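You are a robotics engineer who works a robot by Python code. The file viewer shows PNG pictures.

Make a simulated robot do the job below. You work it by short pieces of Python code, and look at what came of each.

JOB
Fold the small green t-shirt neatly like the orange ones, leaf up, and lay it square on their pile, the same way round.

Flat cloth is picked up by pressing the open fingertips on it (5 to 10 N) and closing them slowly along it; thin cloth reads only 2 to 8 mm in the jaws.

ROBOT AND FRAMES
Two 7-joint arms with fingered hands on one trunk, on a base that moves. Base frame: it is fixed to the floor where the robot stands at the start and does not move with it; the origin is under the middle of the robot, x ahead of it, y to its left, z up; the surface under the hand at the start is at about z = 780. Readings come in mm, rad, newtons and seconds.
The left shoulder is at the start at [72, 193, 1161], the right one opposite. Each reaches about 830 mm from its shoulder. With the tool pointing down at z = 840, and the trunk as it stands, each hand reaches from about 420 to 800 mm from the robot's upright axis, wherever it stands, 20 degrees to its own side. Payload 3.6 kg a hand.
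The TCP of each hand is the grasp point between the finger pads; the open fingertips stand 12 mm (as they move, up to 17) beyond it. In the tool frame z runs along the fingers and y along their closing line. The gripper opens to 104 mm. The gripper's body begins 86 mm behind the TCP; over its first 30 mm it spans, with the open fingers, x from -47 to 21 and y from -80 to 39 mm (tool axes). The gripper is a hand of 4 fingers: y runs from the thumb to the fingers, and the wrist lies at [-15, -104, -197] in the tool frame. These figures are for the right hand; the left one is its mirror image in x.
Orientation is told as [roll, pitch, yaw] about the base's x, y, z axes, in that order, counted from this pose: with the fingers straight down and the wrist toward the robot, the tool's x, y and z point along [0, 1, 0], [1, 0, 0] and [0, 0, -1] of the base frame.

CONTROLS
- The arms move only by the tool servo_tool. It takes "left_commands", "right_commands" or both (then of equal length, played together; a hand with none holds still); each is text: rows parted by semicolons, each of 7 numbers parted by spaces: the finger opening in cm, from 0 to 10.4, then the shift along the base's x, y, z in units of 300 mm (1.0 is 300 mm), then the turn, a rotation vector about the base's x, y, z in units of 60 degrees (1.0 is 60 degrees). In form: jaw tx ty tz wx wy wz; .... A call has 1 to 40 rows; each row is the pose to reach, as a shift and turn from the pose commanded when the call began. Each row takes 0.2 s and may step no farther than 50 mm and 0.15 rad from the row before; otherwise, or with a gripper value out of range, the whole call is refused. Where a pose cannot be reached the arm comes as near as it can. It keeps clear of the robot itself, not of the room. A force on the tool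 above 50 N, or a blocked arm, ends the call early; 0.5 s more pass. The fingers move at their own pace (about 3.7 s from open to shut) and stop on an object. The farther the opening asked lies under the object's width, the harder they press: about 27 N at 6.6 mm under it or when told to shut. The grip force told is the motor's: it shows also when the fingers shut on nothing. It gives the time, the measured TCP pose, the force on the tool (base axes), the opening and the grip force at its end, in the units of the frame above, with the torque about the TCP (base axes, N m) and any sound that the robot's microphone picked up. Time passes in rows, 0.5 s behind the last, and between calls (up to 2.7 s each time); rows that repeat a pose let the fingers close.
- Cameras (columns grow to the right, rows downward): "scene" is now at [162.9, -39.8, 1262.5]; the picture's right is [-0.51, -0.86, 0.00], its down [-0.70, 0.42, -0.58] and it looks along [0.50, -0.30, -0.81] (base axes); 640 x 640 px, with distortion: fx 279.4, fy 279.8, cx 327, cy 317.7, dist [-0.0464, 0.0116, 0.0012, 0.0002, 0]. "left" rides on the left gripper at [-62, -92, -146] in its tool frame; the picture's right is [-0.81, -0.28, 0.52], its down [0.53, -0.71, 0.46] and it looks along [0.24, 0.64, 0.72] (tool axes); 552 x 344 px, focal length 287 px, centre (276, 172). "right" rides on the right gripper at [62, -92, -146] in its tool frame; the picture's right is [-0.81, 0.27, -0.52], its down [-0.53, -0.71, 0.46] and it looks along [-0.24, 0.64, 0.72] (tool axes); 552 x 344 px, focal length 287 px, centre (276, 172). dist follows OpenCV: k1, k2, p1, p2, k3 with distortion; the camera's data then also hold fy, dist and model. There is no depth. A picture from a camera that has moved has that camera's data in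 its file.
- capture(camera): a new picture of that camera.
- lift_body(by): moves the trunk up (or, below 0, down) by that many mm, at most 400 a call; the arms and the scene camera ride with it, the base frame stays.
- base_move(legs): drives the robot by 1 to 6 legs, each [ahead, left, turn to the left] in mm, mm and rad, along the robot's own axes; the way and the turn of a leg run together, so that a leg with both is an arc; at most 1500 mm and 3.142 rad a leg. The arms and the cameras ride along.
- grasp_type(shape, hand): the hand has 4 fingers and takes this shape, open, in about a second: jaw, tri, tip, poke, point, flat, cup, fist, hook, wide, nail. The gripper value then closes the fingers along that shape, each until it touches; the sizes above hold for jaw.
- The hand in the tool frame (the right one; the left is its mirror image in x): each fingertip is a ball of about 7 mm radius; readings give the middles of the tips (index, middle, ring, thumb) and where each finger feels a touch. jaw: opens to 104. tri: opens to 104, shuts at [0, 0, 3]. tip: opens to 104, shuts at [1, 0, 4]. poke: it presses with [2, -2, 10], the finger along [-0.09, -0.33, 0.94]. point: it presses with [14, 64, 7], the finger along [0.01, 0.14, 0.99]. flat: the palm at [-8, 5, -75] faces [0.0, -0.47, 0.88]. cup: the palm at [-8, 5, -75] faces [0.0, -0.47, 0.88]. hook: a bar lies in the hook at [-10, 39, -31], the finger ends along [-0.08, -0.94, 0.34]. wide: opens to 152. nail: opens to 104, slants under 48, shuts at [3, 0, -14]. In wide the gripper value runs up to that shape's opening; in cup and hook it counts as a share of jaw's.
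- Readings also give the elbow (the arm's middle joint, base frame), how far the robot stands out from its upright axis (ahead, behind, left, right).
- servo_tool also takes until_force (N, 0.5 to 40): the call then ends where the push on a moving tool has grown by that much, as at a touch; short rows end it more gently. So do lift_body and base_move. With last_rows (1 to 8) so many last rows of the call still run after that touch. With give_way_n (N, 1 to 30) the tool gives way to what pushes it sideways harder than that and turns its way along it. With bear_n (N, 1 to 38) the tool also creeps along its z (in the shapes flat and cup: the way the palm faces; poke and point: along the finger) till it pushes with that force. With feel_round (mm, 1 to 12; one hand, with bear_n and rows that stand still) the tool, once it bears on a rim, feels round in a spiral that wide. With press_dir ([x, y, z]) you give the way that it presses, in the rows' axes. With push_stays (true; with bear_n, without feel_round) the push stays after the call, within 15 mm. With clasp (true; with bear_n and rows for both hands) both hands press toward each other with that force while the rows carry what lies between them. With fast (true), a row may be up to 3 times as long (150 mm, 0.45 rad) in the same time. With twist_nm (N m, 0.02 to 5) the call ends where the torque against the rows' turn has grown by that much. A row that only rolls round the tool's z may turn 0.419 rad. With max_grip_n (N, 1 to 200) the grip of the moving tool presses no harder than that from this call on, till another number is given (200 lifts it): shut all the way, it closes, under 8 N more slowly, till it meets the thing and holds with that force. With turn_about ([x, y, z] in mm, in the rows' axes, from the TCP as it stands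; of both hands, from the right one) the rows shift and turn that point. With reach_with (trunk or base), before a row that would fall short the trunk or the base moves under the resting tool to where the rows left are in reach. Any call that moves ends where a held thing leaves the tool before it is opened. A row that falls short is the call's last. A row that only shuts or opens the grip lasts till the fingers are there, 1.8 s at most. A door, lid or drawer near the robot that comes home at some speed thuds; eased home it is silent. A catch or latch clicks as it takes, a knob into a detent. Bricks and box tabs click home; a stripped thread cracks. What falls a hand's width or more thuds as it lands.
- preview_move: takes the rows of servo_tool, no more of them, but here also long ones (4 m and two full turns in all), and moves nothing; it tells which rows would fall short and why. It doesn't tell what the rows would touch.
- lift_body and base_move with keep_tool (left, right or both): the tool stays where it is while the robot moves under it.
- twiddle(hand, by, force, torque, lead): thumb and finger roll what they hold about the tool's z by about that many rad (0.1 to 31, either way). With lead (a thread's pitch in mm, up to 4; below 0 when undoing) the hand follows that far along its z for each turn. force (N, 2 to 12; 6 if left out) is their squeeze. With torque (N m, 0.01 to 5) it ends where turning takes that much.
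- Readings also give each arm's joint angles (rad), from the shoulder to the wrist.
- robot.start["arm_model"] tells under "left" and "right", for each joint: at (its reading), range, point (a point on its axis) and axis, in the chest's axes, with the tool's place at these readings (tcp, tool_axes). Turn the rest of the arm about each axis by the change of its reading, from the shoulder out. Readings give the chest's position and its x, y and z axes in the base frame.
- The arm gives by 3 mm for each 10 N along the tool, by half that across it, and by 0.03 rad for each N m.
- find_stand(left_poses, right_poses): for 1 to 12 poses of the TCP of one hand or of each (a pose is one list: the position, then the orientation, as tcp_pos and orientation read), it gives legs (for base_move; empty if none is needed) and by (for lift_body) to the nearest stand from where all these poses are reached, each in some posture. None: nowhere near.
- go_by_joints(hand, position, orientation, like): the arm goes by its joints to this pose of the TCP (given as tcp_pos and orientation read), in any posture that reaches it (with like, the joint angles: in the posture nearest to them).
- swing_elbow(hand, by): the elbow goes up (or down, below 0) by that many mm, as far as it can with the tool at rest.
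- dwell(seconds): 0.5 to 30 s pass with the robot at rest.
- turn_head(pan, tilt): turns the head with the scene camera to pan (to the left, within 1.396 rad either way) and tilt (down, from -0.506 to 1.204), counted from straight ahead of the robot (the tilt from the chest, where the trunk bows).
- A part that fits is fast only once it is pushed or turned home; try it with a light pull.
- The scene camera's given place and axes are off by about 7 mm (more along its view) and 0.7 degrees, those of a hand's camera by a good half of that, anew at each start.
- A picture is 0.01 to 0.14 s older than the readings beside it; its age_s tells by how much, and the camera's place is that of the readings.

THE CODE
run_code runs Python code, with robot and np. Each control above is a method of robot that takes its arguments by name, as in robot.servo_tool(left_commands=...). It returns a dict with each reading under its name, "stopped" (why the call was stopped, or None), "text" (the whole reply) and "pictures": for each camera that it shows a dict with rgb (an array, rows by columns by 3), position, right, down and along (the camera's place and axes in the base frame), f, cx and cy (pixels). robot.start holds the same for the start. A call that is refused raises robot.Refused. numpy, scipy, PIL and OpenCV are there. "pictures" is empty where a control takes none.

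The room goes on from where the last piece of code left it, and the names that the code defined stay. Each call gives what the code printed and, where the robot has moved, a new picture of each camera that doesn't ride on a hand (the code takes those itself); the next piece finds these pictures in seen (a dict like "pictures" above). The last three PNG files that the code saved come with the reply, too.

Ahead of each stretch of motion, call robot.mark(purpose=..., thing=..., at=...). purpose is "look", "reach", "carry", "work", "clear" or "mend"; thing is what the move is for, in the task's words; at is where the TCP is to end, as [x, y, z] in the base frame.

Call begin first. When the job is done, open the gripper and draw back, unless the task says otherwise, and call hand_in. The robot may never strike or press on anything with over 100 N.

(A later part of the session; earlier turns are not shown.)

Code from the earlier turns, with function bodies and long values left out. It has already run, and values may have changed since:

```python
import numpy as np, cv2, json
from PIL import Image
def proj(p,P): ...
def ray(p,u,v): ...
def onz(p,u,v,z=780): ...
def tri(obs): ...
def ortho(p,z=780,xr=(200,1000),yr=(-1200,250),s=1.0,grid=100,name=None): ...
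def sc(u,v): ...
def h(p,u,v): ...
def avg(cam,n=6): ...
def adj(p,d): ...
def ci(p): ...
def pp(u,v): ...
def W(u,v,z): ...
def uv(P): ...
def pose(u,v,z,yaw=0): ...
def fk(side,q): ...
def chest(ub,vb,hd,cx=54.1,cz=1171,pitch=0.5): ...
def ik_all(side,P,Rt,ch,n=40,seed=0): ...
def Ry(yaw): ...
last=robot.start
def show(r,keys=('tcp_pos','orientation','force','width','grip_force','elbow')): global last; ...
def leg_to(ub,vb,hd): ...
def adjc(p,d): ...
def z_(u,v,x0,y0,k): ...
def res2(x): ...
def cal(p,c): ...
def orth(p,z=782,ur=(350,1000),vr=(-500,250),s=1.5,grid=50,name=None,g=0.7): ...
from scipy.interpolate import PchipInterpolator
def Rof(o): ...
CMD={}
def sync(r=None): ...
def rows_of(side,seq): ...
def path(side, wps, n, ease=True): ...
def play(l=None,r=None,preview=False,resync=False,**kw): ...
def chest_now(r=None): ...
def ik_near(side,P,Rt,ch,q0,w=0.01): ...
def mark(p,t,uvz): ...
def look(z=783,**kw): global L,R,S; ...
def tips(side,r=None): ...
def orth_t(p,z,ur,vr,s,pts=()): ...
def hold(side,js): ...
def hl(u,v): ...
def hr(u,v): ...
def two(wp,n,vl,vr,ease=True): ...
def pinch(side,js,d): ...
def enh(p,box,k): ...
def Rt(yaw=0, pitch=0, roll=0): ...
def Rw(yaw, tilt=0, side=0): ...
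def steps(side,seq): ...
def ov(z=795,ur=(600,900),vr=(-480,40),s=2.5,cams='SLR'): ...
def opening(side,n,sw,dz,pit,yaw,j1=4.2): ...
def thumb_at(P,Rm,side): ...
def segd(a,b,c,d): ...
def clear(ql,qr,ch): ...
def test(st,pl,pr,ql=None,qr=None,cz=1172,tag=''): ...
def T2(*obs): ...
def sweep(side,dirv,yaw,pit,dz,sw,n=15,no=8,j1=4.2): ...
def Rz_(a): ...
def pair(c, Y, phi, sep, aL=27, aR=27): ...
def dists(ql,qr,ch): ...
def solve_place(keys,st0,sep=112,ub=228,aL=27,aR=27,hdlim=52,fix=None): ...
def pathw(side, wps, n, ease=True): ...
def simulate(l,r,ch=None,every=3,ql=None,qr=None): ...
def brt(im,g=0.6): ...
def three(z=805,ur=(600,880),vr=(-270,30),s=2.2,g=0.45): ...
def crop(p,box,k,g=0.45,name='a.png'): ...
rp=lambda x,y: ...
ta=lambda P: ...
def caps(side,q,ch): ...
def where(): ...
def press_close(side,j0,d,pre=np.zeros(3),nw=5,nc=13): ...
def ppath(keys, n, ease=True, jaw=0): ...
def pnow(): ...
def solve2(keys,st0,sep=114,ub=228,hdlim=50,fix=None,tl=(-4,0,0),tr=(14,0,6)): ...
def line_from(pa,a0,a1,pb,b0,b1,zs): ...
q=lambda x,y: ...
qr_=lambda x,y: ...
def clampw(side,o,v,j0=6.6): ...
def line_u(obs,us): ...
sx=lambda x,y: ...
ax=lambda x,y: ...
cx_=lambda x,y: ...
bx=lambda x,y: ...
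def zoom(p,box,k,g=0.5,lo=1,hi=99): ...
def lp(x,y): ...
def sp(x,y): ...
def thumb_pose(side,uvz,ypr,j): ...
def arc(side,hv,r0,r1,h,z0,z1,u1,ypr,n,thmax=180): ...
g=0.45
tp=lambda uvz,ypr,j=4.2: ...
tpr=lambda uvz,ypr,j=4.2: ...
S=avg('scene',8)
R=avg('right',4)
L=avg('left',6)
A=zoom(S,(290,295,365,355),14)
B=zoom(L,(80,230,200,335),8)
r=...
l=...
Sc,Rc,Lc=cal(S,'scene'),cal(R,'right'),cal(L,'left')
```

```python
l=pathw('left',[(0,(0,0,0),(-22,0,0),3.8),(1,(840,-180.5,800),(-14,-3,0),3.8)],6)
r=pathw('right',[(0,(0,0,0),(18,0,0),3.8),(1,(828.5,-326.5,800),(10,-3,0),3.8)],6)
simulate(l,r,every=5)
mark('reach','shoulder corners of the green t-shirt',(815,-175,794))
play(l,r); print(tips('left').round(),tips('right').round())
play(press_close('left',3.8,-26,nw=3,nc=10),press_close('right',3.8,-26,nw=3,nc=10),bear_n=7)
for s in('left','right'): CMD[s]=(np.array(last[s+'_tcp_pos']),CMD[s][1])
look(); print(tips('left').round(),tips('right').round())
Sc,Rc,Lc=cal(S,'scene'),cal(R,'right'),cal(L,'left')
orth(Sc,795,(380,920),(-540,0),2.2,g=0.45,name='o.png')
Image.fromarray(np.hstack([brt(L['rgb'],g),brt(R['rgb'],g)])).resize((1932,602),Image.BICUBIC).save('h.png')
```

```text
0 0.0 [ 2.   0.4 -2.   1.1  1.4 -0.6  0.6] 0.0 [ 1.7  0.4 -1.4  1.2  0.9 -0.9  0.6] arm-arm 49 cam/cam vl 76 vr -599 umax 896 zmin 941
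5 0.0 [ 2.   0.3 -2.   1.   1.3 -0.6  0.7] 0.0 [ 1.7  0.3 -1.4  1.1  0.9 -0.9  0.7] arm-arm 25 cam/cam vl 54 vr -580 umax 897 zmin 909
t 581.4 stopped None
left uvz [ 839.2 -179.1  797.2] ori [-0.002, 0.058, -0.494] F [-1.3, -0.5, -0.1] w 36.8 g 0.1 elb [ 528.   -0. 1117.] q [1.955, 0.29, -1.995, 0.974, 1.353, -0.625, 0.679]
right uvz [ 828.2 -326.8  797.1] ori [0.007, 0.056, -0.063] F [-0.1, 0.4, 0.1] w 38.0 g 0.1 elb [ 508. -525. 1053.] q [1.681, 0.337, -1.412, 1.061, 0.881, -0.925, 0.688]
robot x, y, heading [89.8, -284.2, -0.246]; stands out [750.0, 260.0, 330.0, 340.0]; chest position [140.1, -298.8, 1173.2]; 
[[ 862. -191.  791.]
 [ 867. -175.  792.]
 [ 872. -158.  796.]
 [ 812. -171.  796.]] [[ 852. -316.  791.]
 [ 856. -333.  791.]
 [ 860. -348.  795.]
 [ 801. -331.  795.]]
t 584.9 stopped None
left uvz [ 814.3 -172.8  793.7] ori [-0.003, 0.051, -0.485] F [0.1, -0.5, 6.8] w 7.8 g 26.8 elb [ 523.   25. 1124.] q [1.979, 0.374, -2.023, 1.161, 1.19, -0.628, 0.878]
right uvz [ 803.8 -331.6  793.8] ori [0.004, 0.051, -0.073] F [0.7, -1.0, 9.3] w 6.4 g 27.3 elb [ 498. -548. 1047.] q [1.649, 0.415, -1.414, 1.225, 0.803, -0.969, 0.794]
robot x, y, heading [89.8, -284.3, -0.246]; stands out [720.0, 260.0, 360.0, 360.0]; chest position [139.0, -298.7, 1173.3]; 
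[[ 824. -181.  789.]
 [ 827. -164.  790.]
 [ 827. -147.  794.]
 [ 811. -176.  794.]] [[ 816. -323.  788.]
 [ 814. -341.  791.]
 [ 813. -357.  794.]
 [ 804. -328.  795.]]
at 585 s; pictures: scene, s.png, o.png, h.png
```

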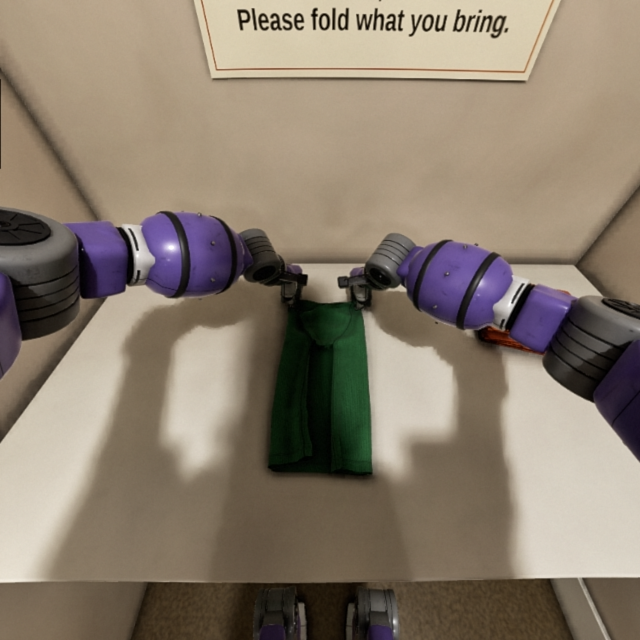

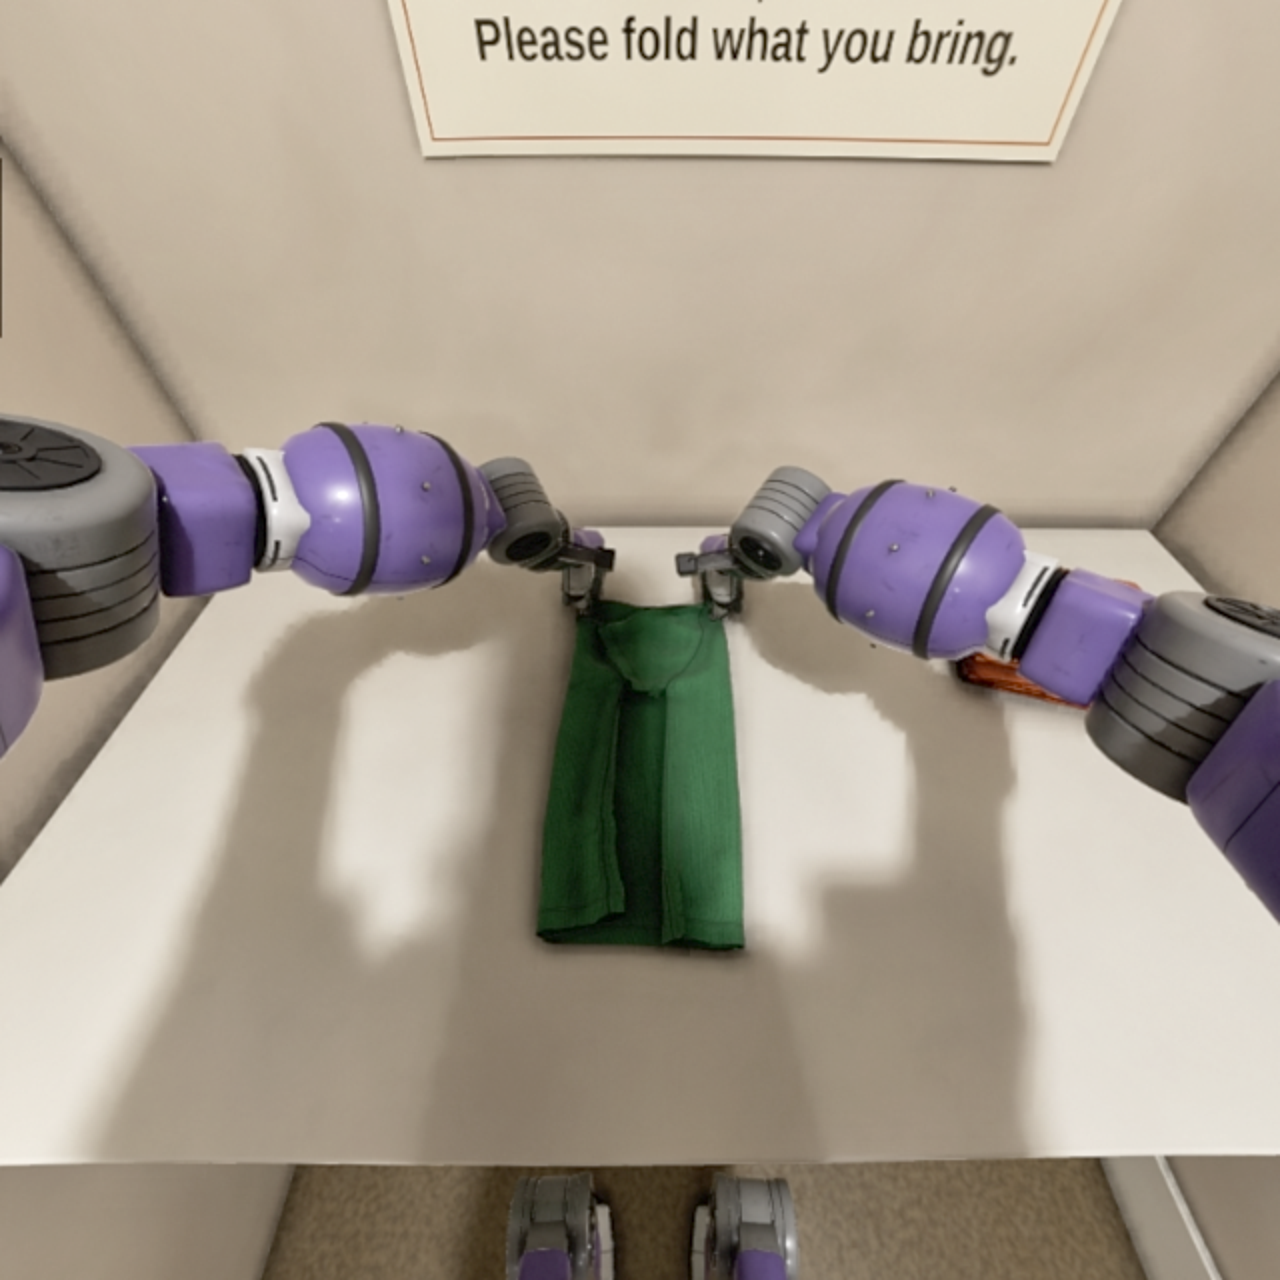

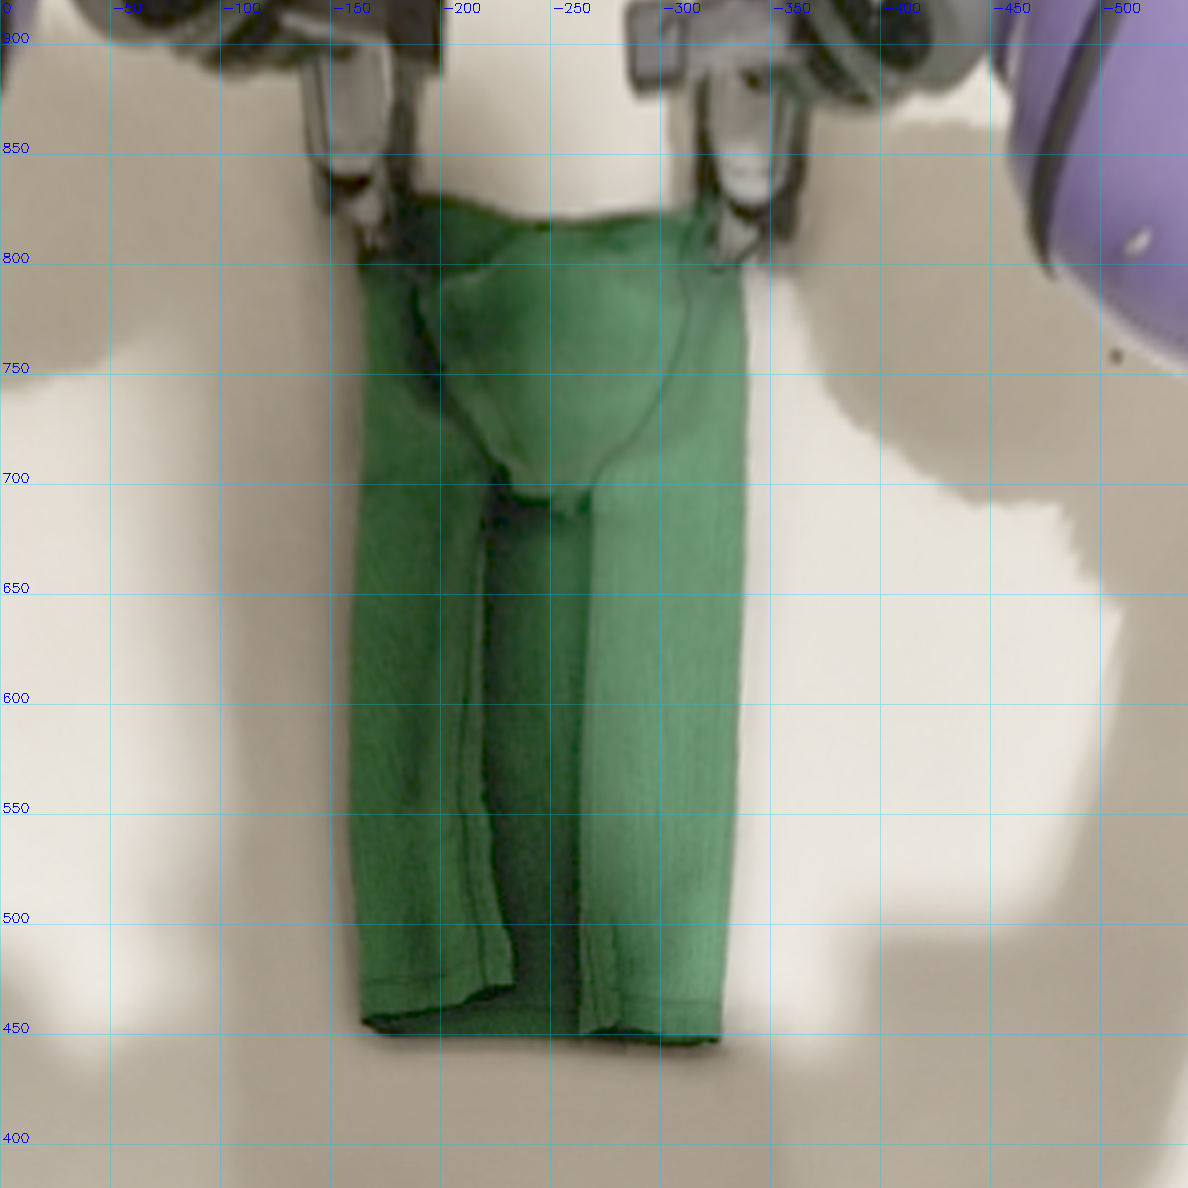

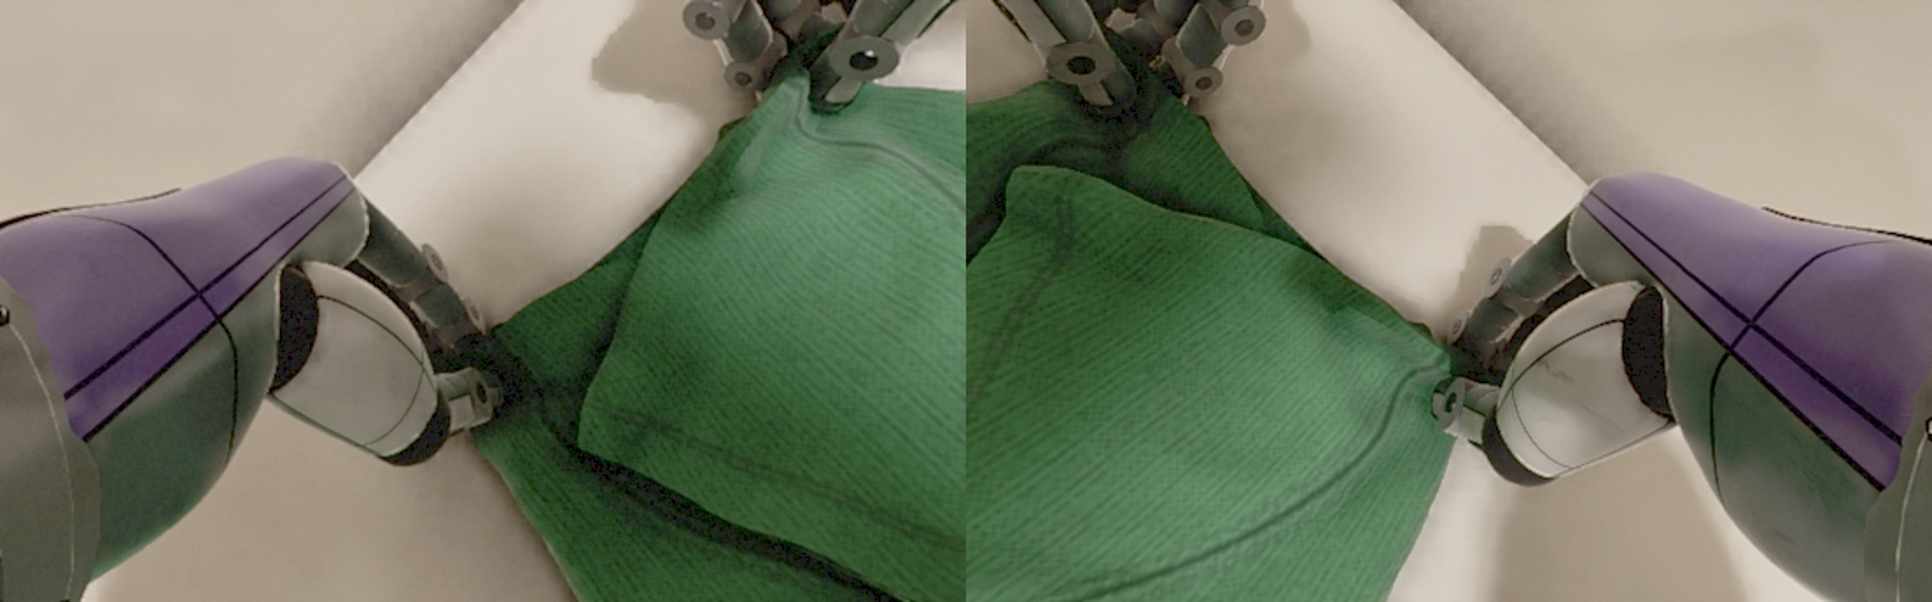

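```python
def ptraj(keys,n,toeL=12,toeR=12,ease=True,jaw=0):
    # keys: (frac, centre uvz, Y, phi, sep)
    X=np.array([np.r_[k[1],k[2],k[3],k[4]] for k in keys],float); f=PchipInterpolator([k[0] for k in keys],X); s=np.arange(1,n+1)/n
    if ease: s=0.5*s+0.5*(3*s**2-2*s**3)
    l=[];r=[]
    for x in f(s):
        a,b=pair(tuple(x[:3]),x[3],x[4],x[5],toeL,toeR); l.append((W(*a[0]),a[1],jaw)); r.append((W(*b[0]),b[1],jaw))
    return l,r
k0=pnow(); print(k0)
l,r=ptraj([(0,k0[1],-3.8,-3,159),(0.4,(798,-252,842),-3.5,6,158),(1,(742,-251,892),-2,24,157)],12,11.2,13.4)
print(steps('left',l),steps('right',r)); a,b=simulate(l,r,every=4)
for ub in(-20,-40,-60):
    pl,pr=pair((742-155+ub,-251,892),-2,24,157,11.2,13.4); a2,b2=test((ub,-254,0),pl,pr,a,b,tag='ride')
    pl,pr=pair((500,-246.5,818),1.5,48,157,11.2,13.4); test((ub,-254,0),pl,pr,a2,b2,tag='end')
```

```text
(0, (np.float64(809.0841130391933), np.float64(-252.1888786754521), np.float64(793.75)), np.float64(-3.777383427596419), 159.10829645244772, (np.float64(-10.2), np.float64(-3.0), np.float64(0.0)), (np.float64(13.8), np.float64(-3.0), np.float64(-0.0)))
(np.float64(12.755987243766834), 0.05138243307163029) (np.float64(12.28340678165549), 0.05138243307163027)
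0 0.0 [ 2.   0.4 -2.   1.2  1.2 -0.6  0.9] 0.0 [ 1.7  0.4 -1.4  1.3  0.8 -1.   0.8] arm-arm 42 cam/cam vl 86 vr -609 umax 871 zmin 908
4 0.0 [ 2.   0.5 -2.   1.5  0.8 -0.7  1.2] 0.0 [ 1.7  0.5 -1.4  1.5  0.6 -1.   1. ] arm-arm 41 cam/cam vl 121 vr -637 umax 860 zmin 939
8 0.0 [ 2.   0.7 -1.9  1.8  0.4 -0.9  1.5] 0.0 [ 1.6  0.6 -1.4  1.8  0.3 -1.1  1.1] arm-arm 41 cam/cam vl 161 vr -668 umax 826 zmin 956
11 0.0 [ 2.   0.7 -1.9  2.   0.2 -1.   1.6] 0.0 [ 1.6  0.7 -1.4  2.   0.1 -1.2  1.2] arm-arm 40 cam/cam vl 177 vr -682 umax 799 zmin 957
ride (-20, -254, 0) L 0.0 [ 2.   0.7 -1.9  2.   0.2 -1.   1.6] [ 302.  124. 1127.] R 0.0 [ 1.6  0.7 -1.4  2.   0.1 -1.2  1.2] [ 278. -627. 1042.] arm-arm 40 cam/cam vl 179 vr -682 umax 624 zmin 957
end (-20, -254, 0) L 0.0 [ 1.6  0.7 -2.1  2.  -0.7 -1.5  1.9] [ 280.  107. 1029.] R 0.0 [ 1.3  0.7 -1.6  2.  -0.8 -1.2  1.7] [ 224. -632.  978.] arm-arm 40 cam/cam vl 162 vr -687 umax 550 zmin 821
ride (-40, -254, 0) L 0.0 [ 2.   0.7 -1.9  2.   0.2 -1.   1.6] [ 282.  124. 1127.] R 0.0 [ 1.6  0.7 -1.4  2.   0.1 -1.2  1.2] [ 258. -627. 1042.] arm-arm 40 cam/cam vl 179 vr -682 umax 604 zmin 957
end (-40, -254, 0) L 0.0 [ 1.6  0.6 -2.1  1.9 -0.7 -1.5  1.9] [ 264.  104. 1033.] R 0.0 [ 1.3  0.7 -1.6  1.9 -0.8 -1.2  1.7] [ 210. -628.  979.] arm-arm 40 cam/cam vl 159 vr -683 umax 550 zmin 821
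ride (-60, -254, 0) L 0.0 [ 2.   0.7 -1.9  2.   0.2 -1.   1.6] [ 262.  124. 1127.] R 0.0 [ 1.6  0.7 -1.4  2.   0.1 -1.2  1.2] [ 238. -627. 1042.] arm-arm 40 cam/cam vl 179 vr -682 umax 584 zmin 957
end (-60, -254, 0) L 0.0 [ 1.6  0.6 -2.   1.9 -0.6 -1.4  1.9] [ 249.  100. 1036.] R 0.0 [ 1.3  0.7 -1.6  1.9 -0.8 -1.1  1.7] [ 197. -623.  981.] arm-arm 40 cam/cam vl 155 vr -678 umax 550 zmin 821
at 585 s; pictures: none, as the robot has not moved
```

```python
am=robot.start['arm_model']
for s in('left','right'):
    js=am[s] if isinstance(am[s],list) else am[s].get('joints',am[s])
    try: print(s,[j['range'] for j in js])
    except Exception as e: print(s,am[s])
l,r=ptraj([(0,k0[1],-3.8,-3,159),(0.4,(798,-252,842),-3.5,6,158),(1,(742,-251,892),-2,24,157)],12,10.2,13.8)
play(l,r,preview=True)
```

```text
left {'at': [1.66644, 0.02967, -0.65781, 1.61617, 0.36512, -2.00102, 0.73862], 'range': [[-1.15192, 2.96706], [-0.40143, 2.56563], [-2.56563, 2.56563], [0.03491, 2.51327], [-2.86234, 2.86234], [-2.00713, 2.00713], [-3.00197, 3.00197]], 'point': [[20.0, 124.6, 0.0], [20.0, 192.6, 0.0], [113.1, 195.4, 8.9], [328.8, 184.0, 52.8], [348.2, 127.7, 128.9], [328.1, 7.9, 282.5], [378.2, 7.9, 259.9]], 'axis': [[0.0, -1.0, 0.0], [-0.0956, 0.0, 0.9954], [-0.995, -0.0297, -0.0955], [0.0818, -0.791, -0.6063], [0.1027, 0.6118, -0.7843], [-0.2776, -0.7395, -0.6132], [-0.911, 0.0, 0.4124]], 'slides': [False, False, False, False, False, False, False], 'tcp': [514.3, -7.1, 159.5], 'tool_axes': [[0.0, 1.0, -0.0002], [0.8776, 0.0002, 0.4794], [0.4794, -0.0002, -0.8776]]}
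right {'at': [0.55554, 2.3993, -0.68888, 2.07153, -0.46234, 0.17855, 2.6344], 'range': [[-1.15192, 2.96706], [-0.40143, 2.56563], [-2.56563, 2.56563], [0.03491, 2.51327], [-2.86234, 2.86234], [-2.00713, 2.00713], [-3.00197, 3.00197]], 'point': [[20.0, -124.6, 0.0], [20.0, -192.6, 0.0], [-16.4, -255.9, 58.6], [-75.5, -417.2, 196.6], [15.4, -449.0, 188.9], [203.6, -465.9, 137.2], [253.7, -465.9, 114.6]], 'axis': [[0.0, -1.0, 0.0], [-0.8496, 0.0, -0.5274], [-0.3886, -0.676, 0.6261], [0.265, 0.5688, 0.7786], [0.9607, -0.0865, -0.2638], [0.2002, 0.8739, 0.4429], [0.9113, -0.0002, -0.4117]], 'slides': [False, False, False, False, False, False, False], 'tcp': [389.9, -451.0, 14.3], 'tool_axes': [[0.0003, 1.0, 0.0002], [0.8773, -0.0004, 0.48], [0.48, 0.0001, -0.8773]]}
every row is in reach
left fingertips at the last pose, as now bent (base frame): [[689.0, -357.0, 888.0], [696.0, -340.0, 890.0], [697.0, -323.0, 892.0], [677.0, -348.0, 886.0]]
right fingertips at the last pose, as now bent (base frame): [[652.0, -491.0, 887.0], [644.0, -508.0, 889.0], [640.0, -524.0, 891.0], [637.0, -493.0, 887.0]]
at 585 s; pictures: scene
```

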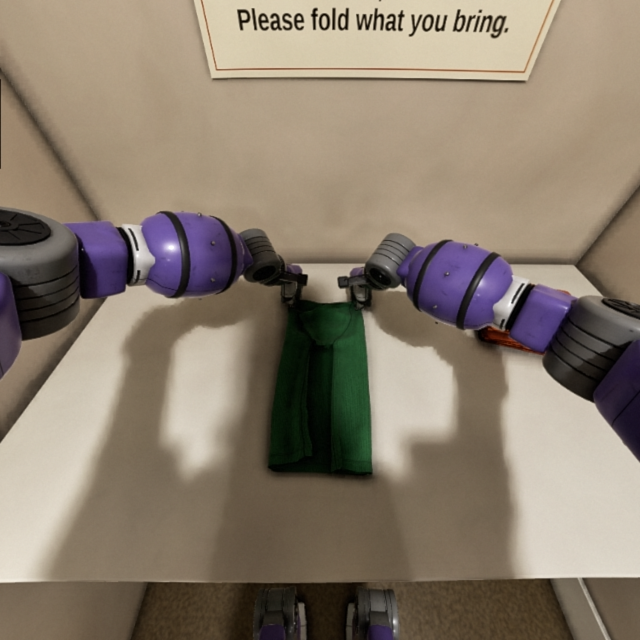

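```python
mark('work','shoulders of the green t-shirt',(742,-172,892))
play(l,r); look()
Image.fromarray(np.hstack([brt(L['rgb'],g),brt(R['rgb'],g)])).resize((1932,602),Image.BICUBIC).save('h.png')
```

```text
t 587.8 stopped None
left uvz [ 743.8 -172.7  887.5] ori [0.08, -0.407, -0.473] F [-1.0, -1.3, -0.1] w 7.2 g 26.9 elb [ 479.  118. 1133.] q [1.99, 0.709, -1.932, 1.972, 0.178, -1.051, 1.62]
right uvz [ 737.1 -328.9  886.9] ori [-0.103, -0.401, -0.017] F [0.3, 1.5, -0.3] w 4.6 g 27.1 elb [ 452. -628. 1041.] q [1.553, 0.698, -1.403, 1.984, 0.138, -1.185, 1.229]
robot x, y, heading [89.8, -284.2, -0.246]; stands out [630.0, 260.0, 440.0, 440.0]; chest position [140.2, -298.9, 1172.9];
at 588 s; pictures: scene, s.png, h.png
```

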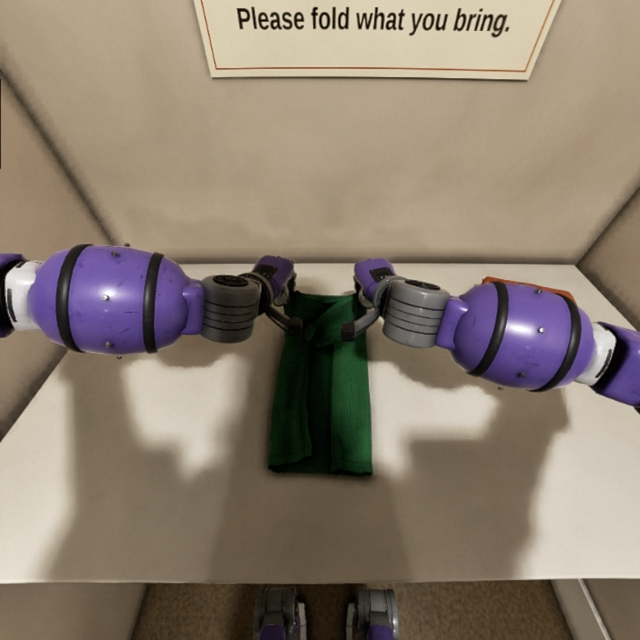

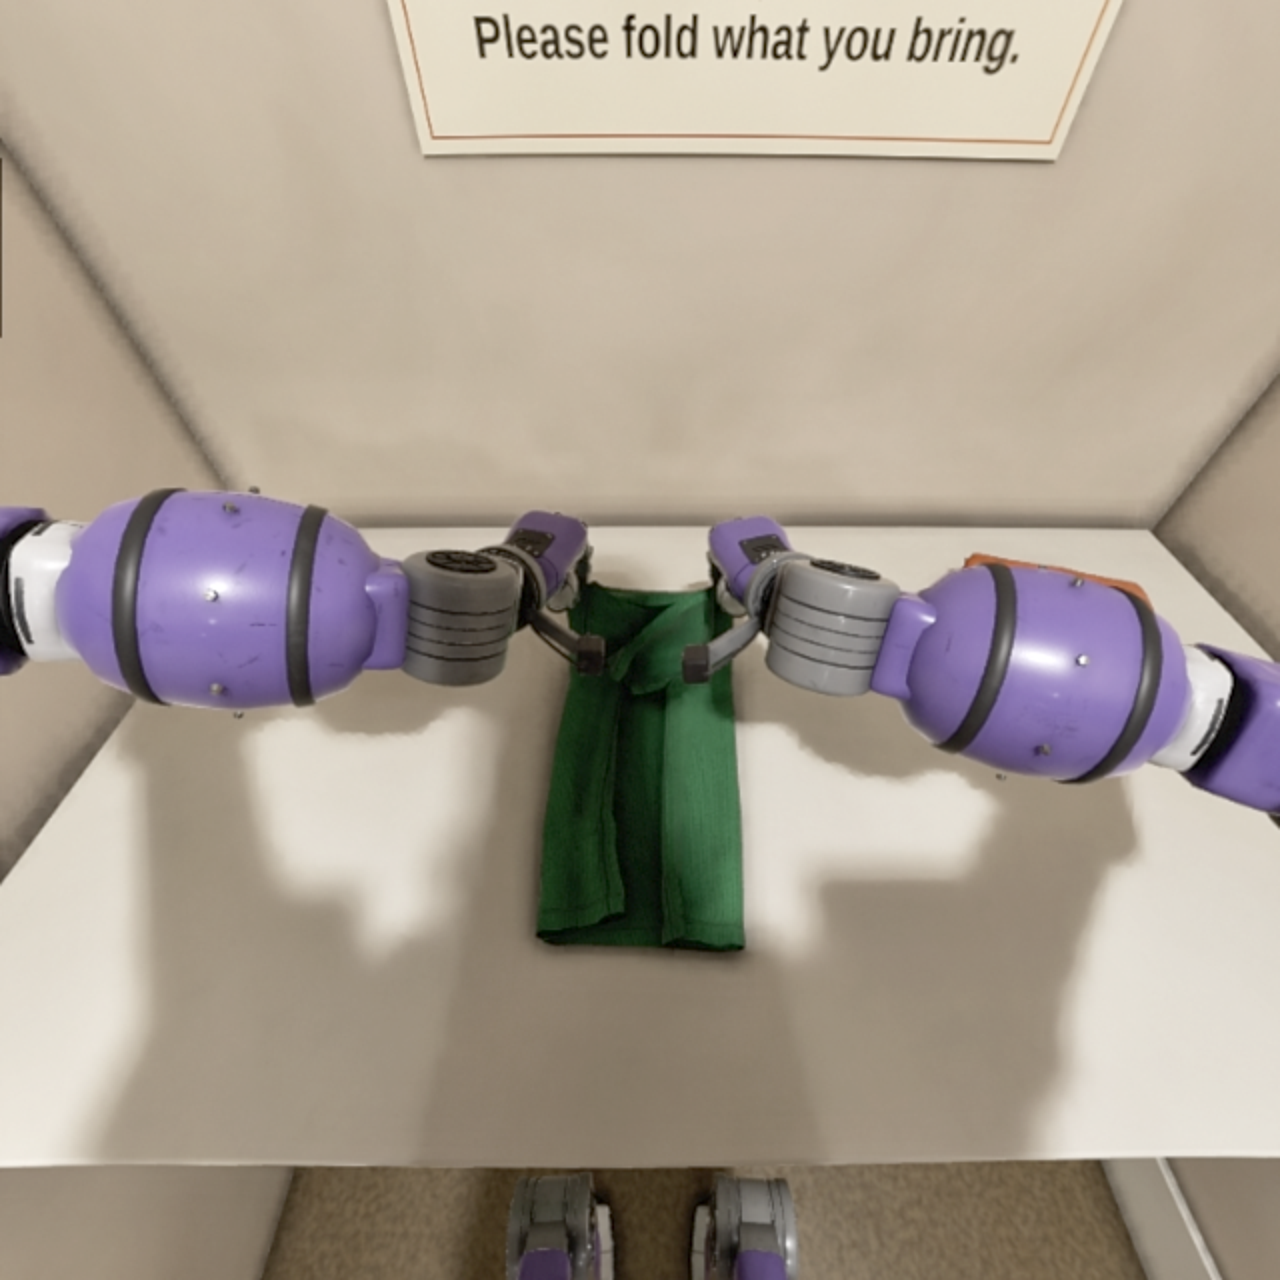

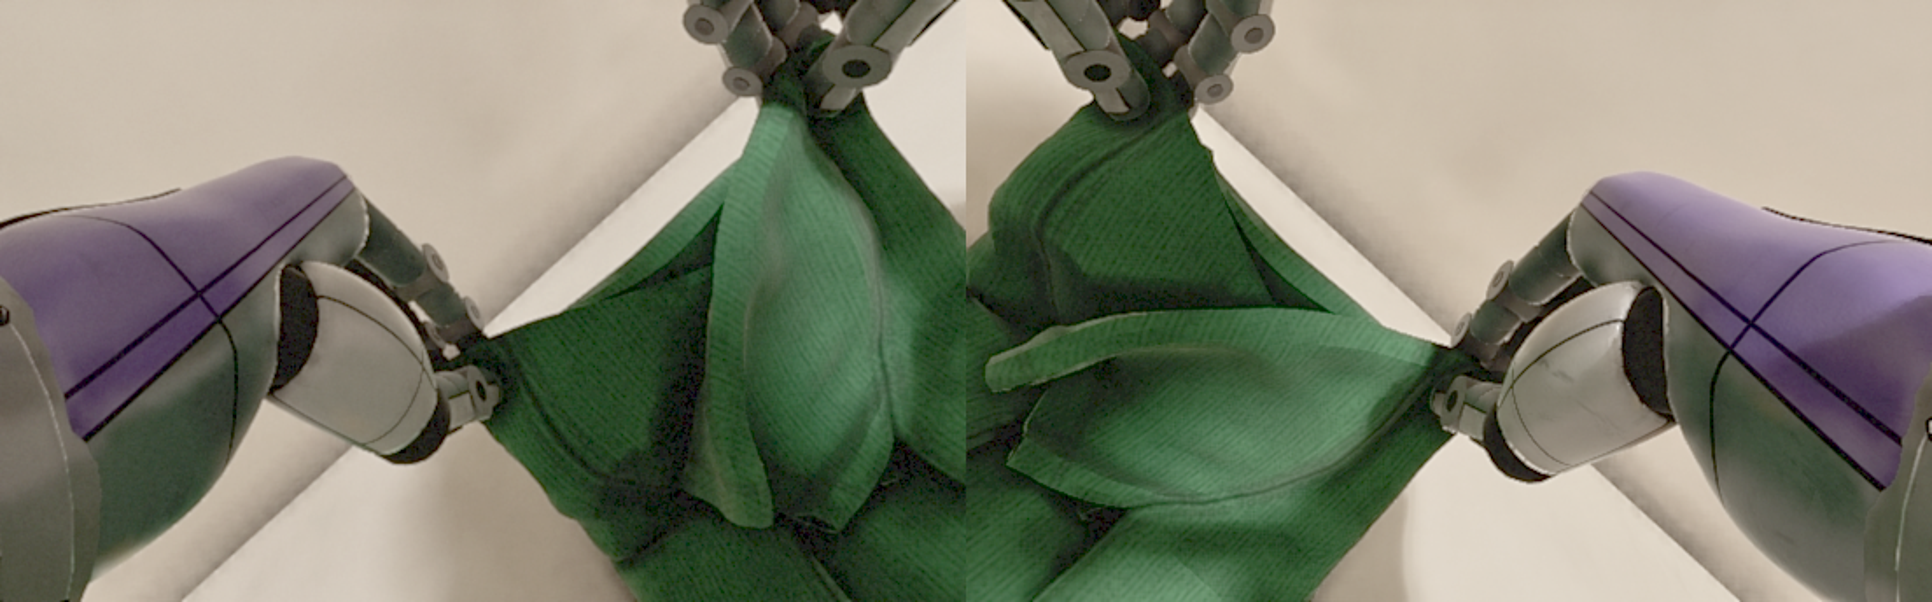

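```python
l,r=ptraj([(0,(742,-251,892),-2,24,157),(1,(734,-250.5,928),-1,30,158)],4,10.2,13.8,ease=False)
mark('work','shoulders of the green t-shirt',(570,-170,928))
play(l,r)
res=robot.base_move(legs=[leg_to(-8,-252,0)]); show(res); sync(res); where()
look()
orth(cal(S,'scene'),795,(380,920),(-540,0),2.2,g=0.45,name='o.png')
Image.fromarray(np.hstack([brt(L['rgb'],g),brt(R['rgb'],g)])).resize((1932,602),Image.BICUBIC).save('h.png')
```

```text
t 589.1 stopped None
left uvz [ 734.6 -171.6  923.4] ori [0.098, -0.508, -0.466] F [-1.1, -1.3, -0.1] w 7.0 g 26.9 elb [ 471.  129. 1136.] q [1.997, 0.752, -1.897, 2.087, 0.091, -1.159, 1.637]
right uvz [ 730.4 -328.8  922.8] ori [-0.131, -0.503, 0.018] F [0.1, 1.9, -0.6] w 4.6 g 26.4 elb [ 447. -638. 1049.] q [1.574, 0.738, -1.403, 2.087, 0.058, -1.216, 1.248]
robot x, y, heading [89.8, -284.2, -0.246]; stands out [620.0, 260.0, 460.0, 450.0]; chest position [140.3, -298.9, 1173.0]; 
t 591.1 stopped None
left uvz [ 571.4 -167.8  923.7] ori [0.098, -0.51, -0.463] F [-1.2, -1.2, -0.1] w 7.0 g 27.0 elb [ 307.  132. 1136.] q [1.997, 0.75, -1.897, 2.086, 0.091, -1.157, 1.635]
right uvz [ 568.1 -325.1  923.3] ori [-0.131, -0.503, 0.019] F [0.4, 1.4, -0.3] w 4.6 g 27.2 elb [ 287. -635. 1049.] q [1.574, 0.738, -1.401, 2.087, 0.059, -1.216, 1.246]
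robot x, y, heading [-70.4, -245.1, -0.234]; stands out [610.0, 260.0, 460.0, 450.0]; chest position [-17.5, -257.8, 1172.9]; 
base [  -9. -255.    0.] 0.5
at 592 s; pictures: scene, s.png, o.png, h.png
```

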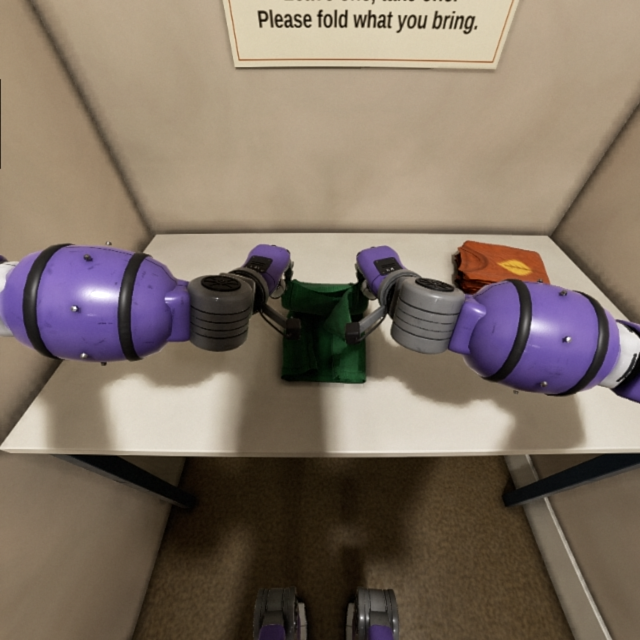

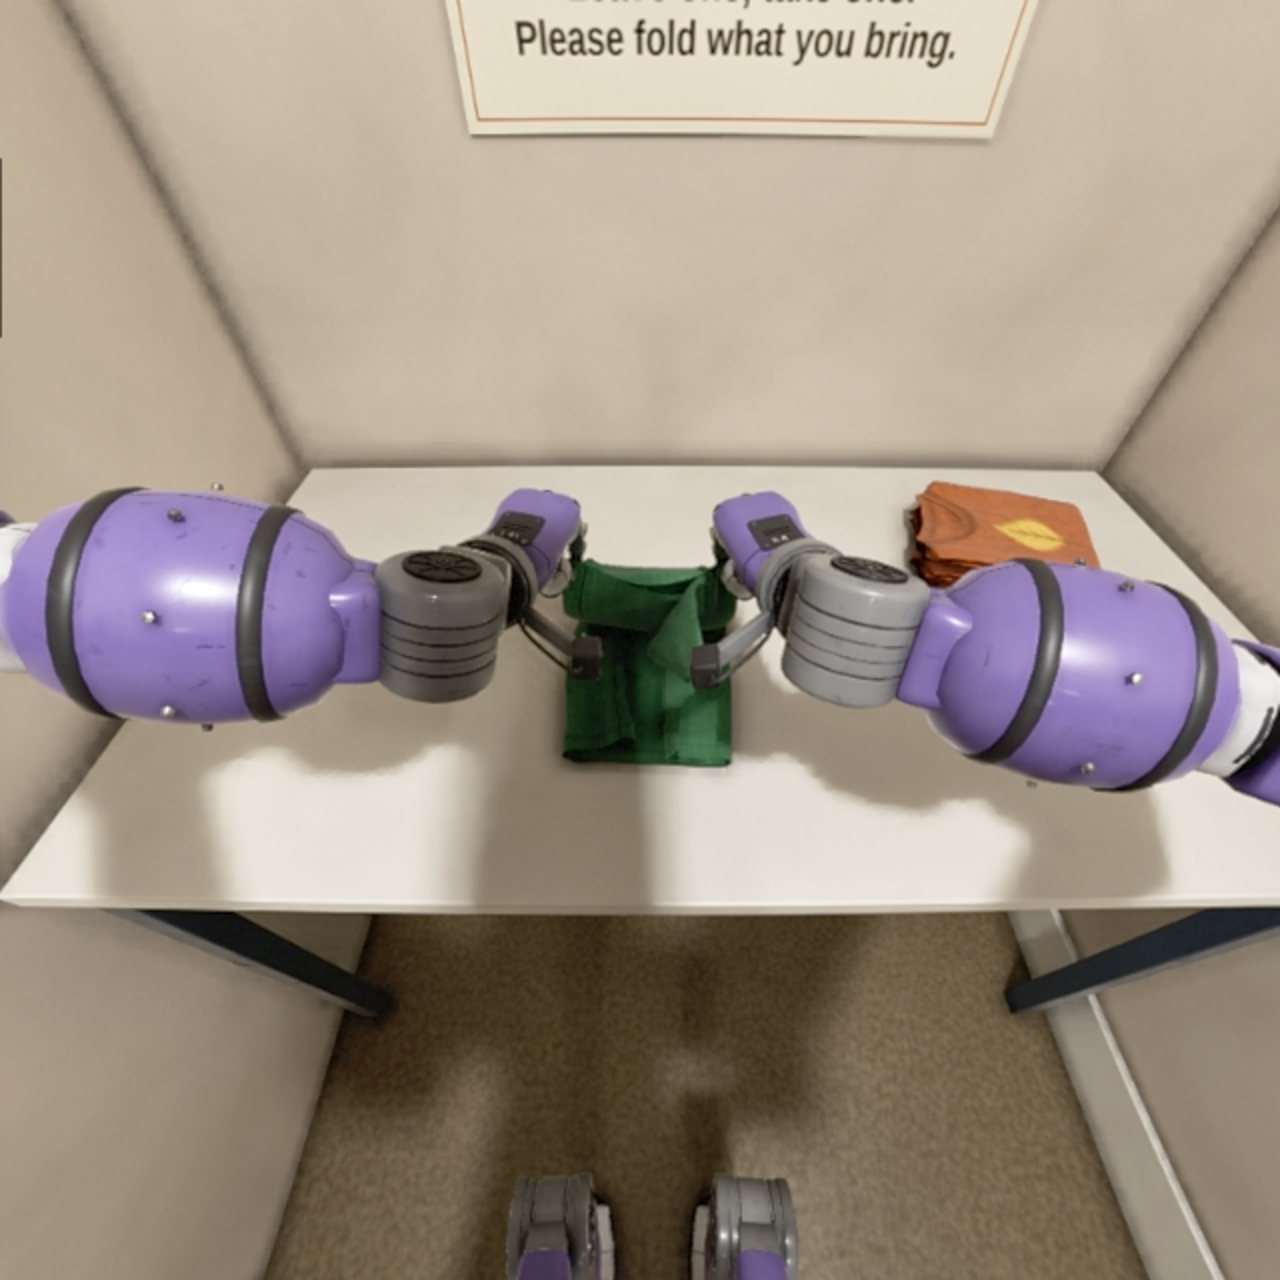

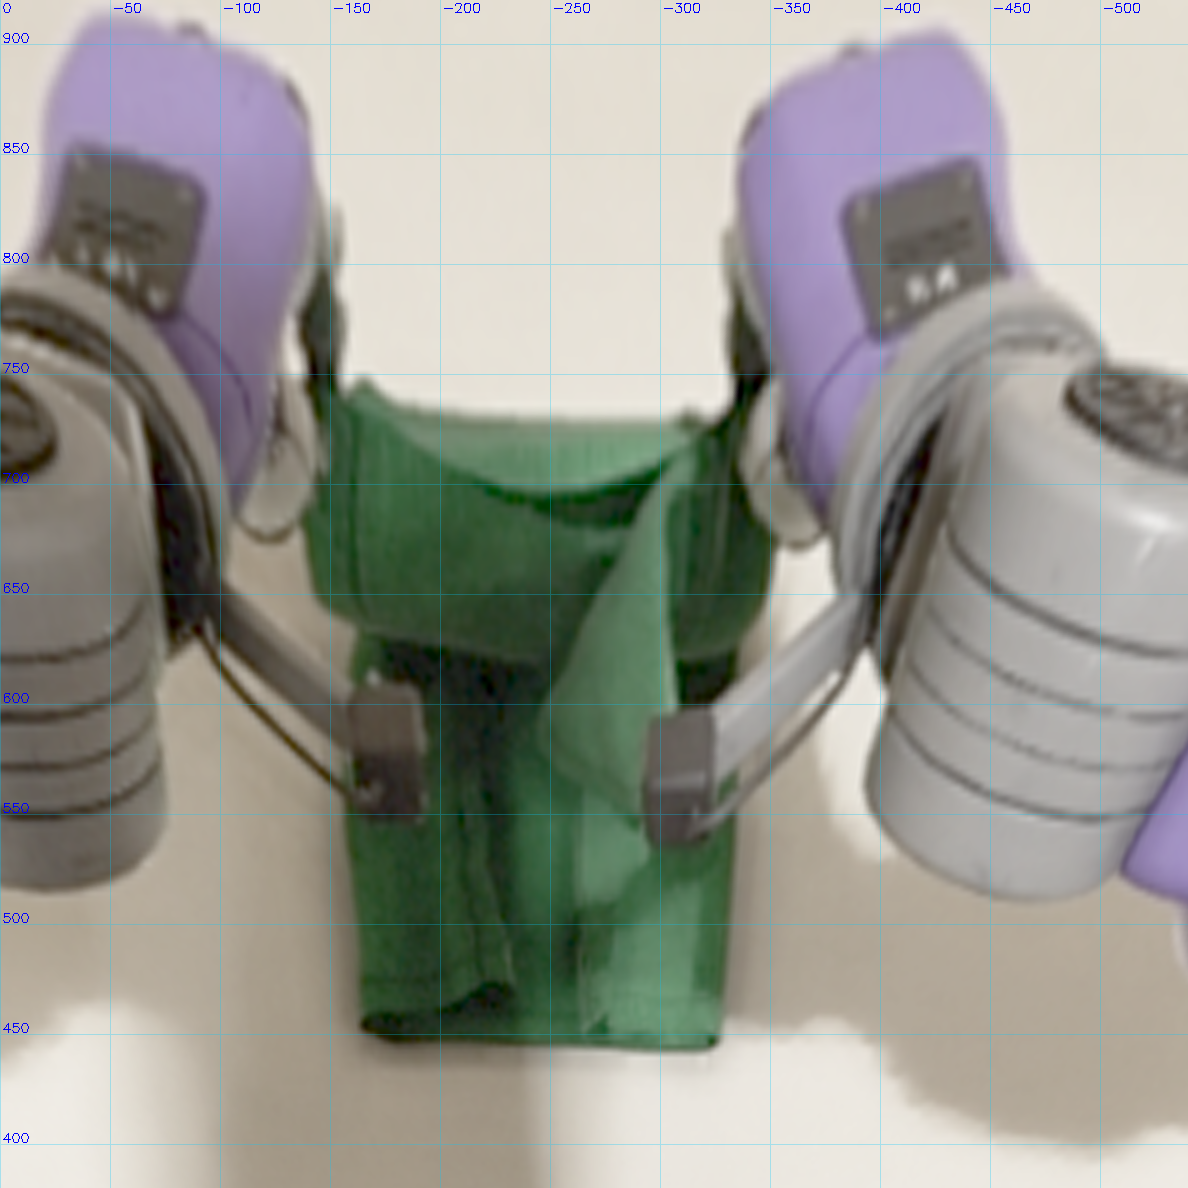

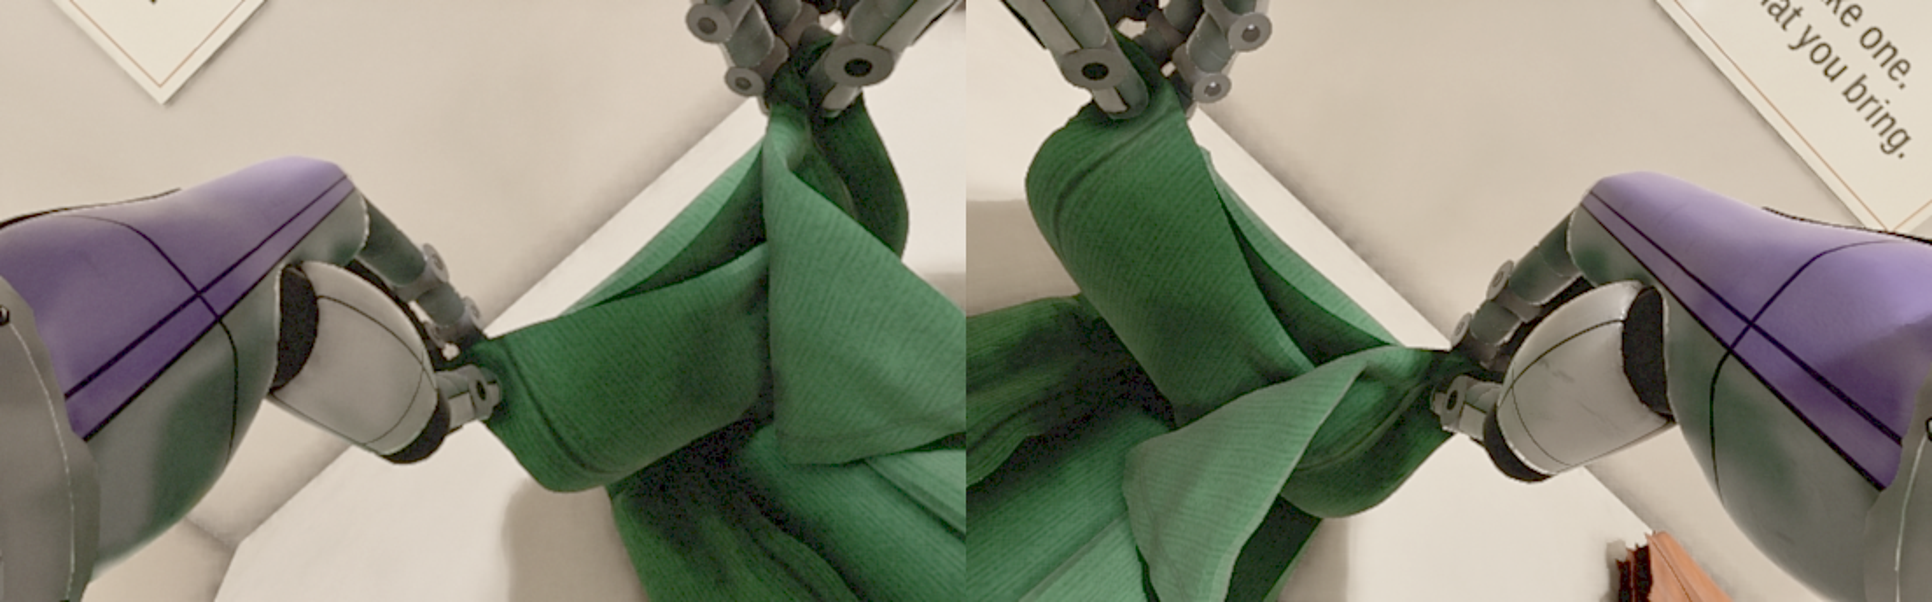

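```python
S=avg('scene',10); L=avg('left',6); R=avg('right',6)
Sc,Rc,Lc=cal(S,'scene'),cal(R,'right'),cal(L,'left')
Image.fromarray(zoom(S,(270,270,380,390),9)).save('c.png')
Image.fromarray(np.hstack([zoom(L,(270,0,552,344),3),zoom(R,(0,0,300,344),3)])).save('d.png')
print(uv(Lc['position']),uv(Rc['position']),uv(Sc['position']))
```

```text
[ 409.975 -212.041  997.85 ] [ 407.765 -281.012  999.286] [ 176.873 -256.736 1275.906]
at 592 s; pictures: c.png, d.png
```

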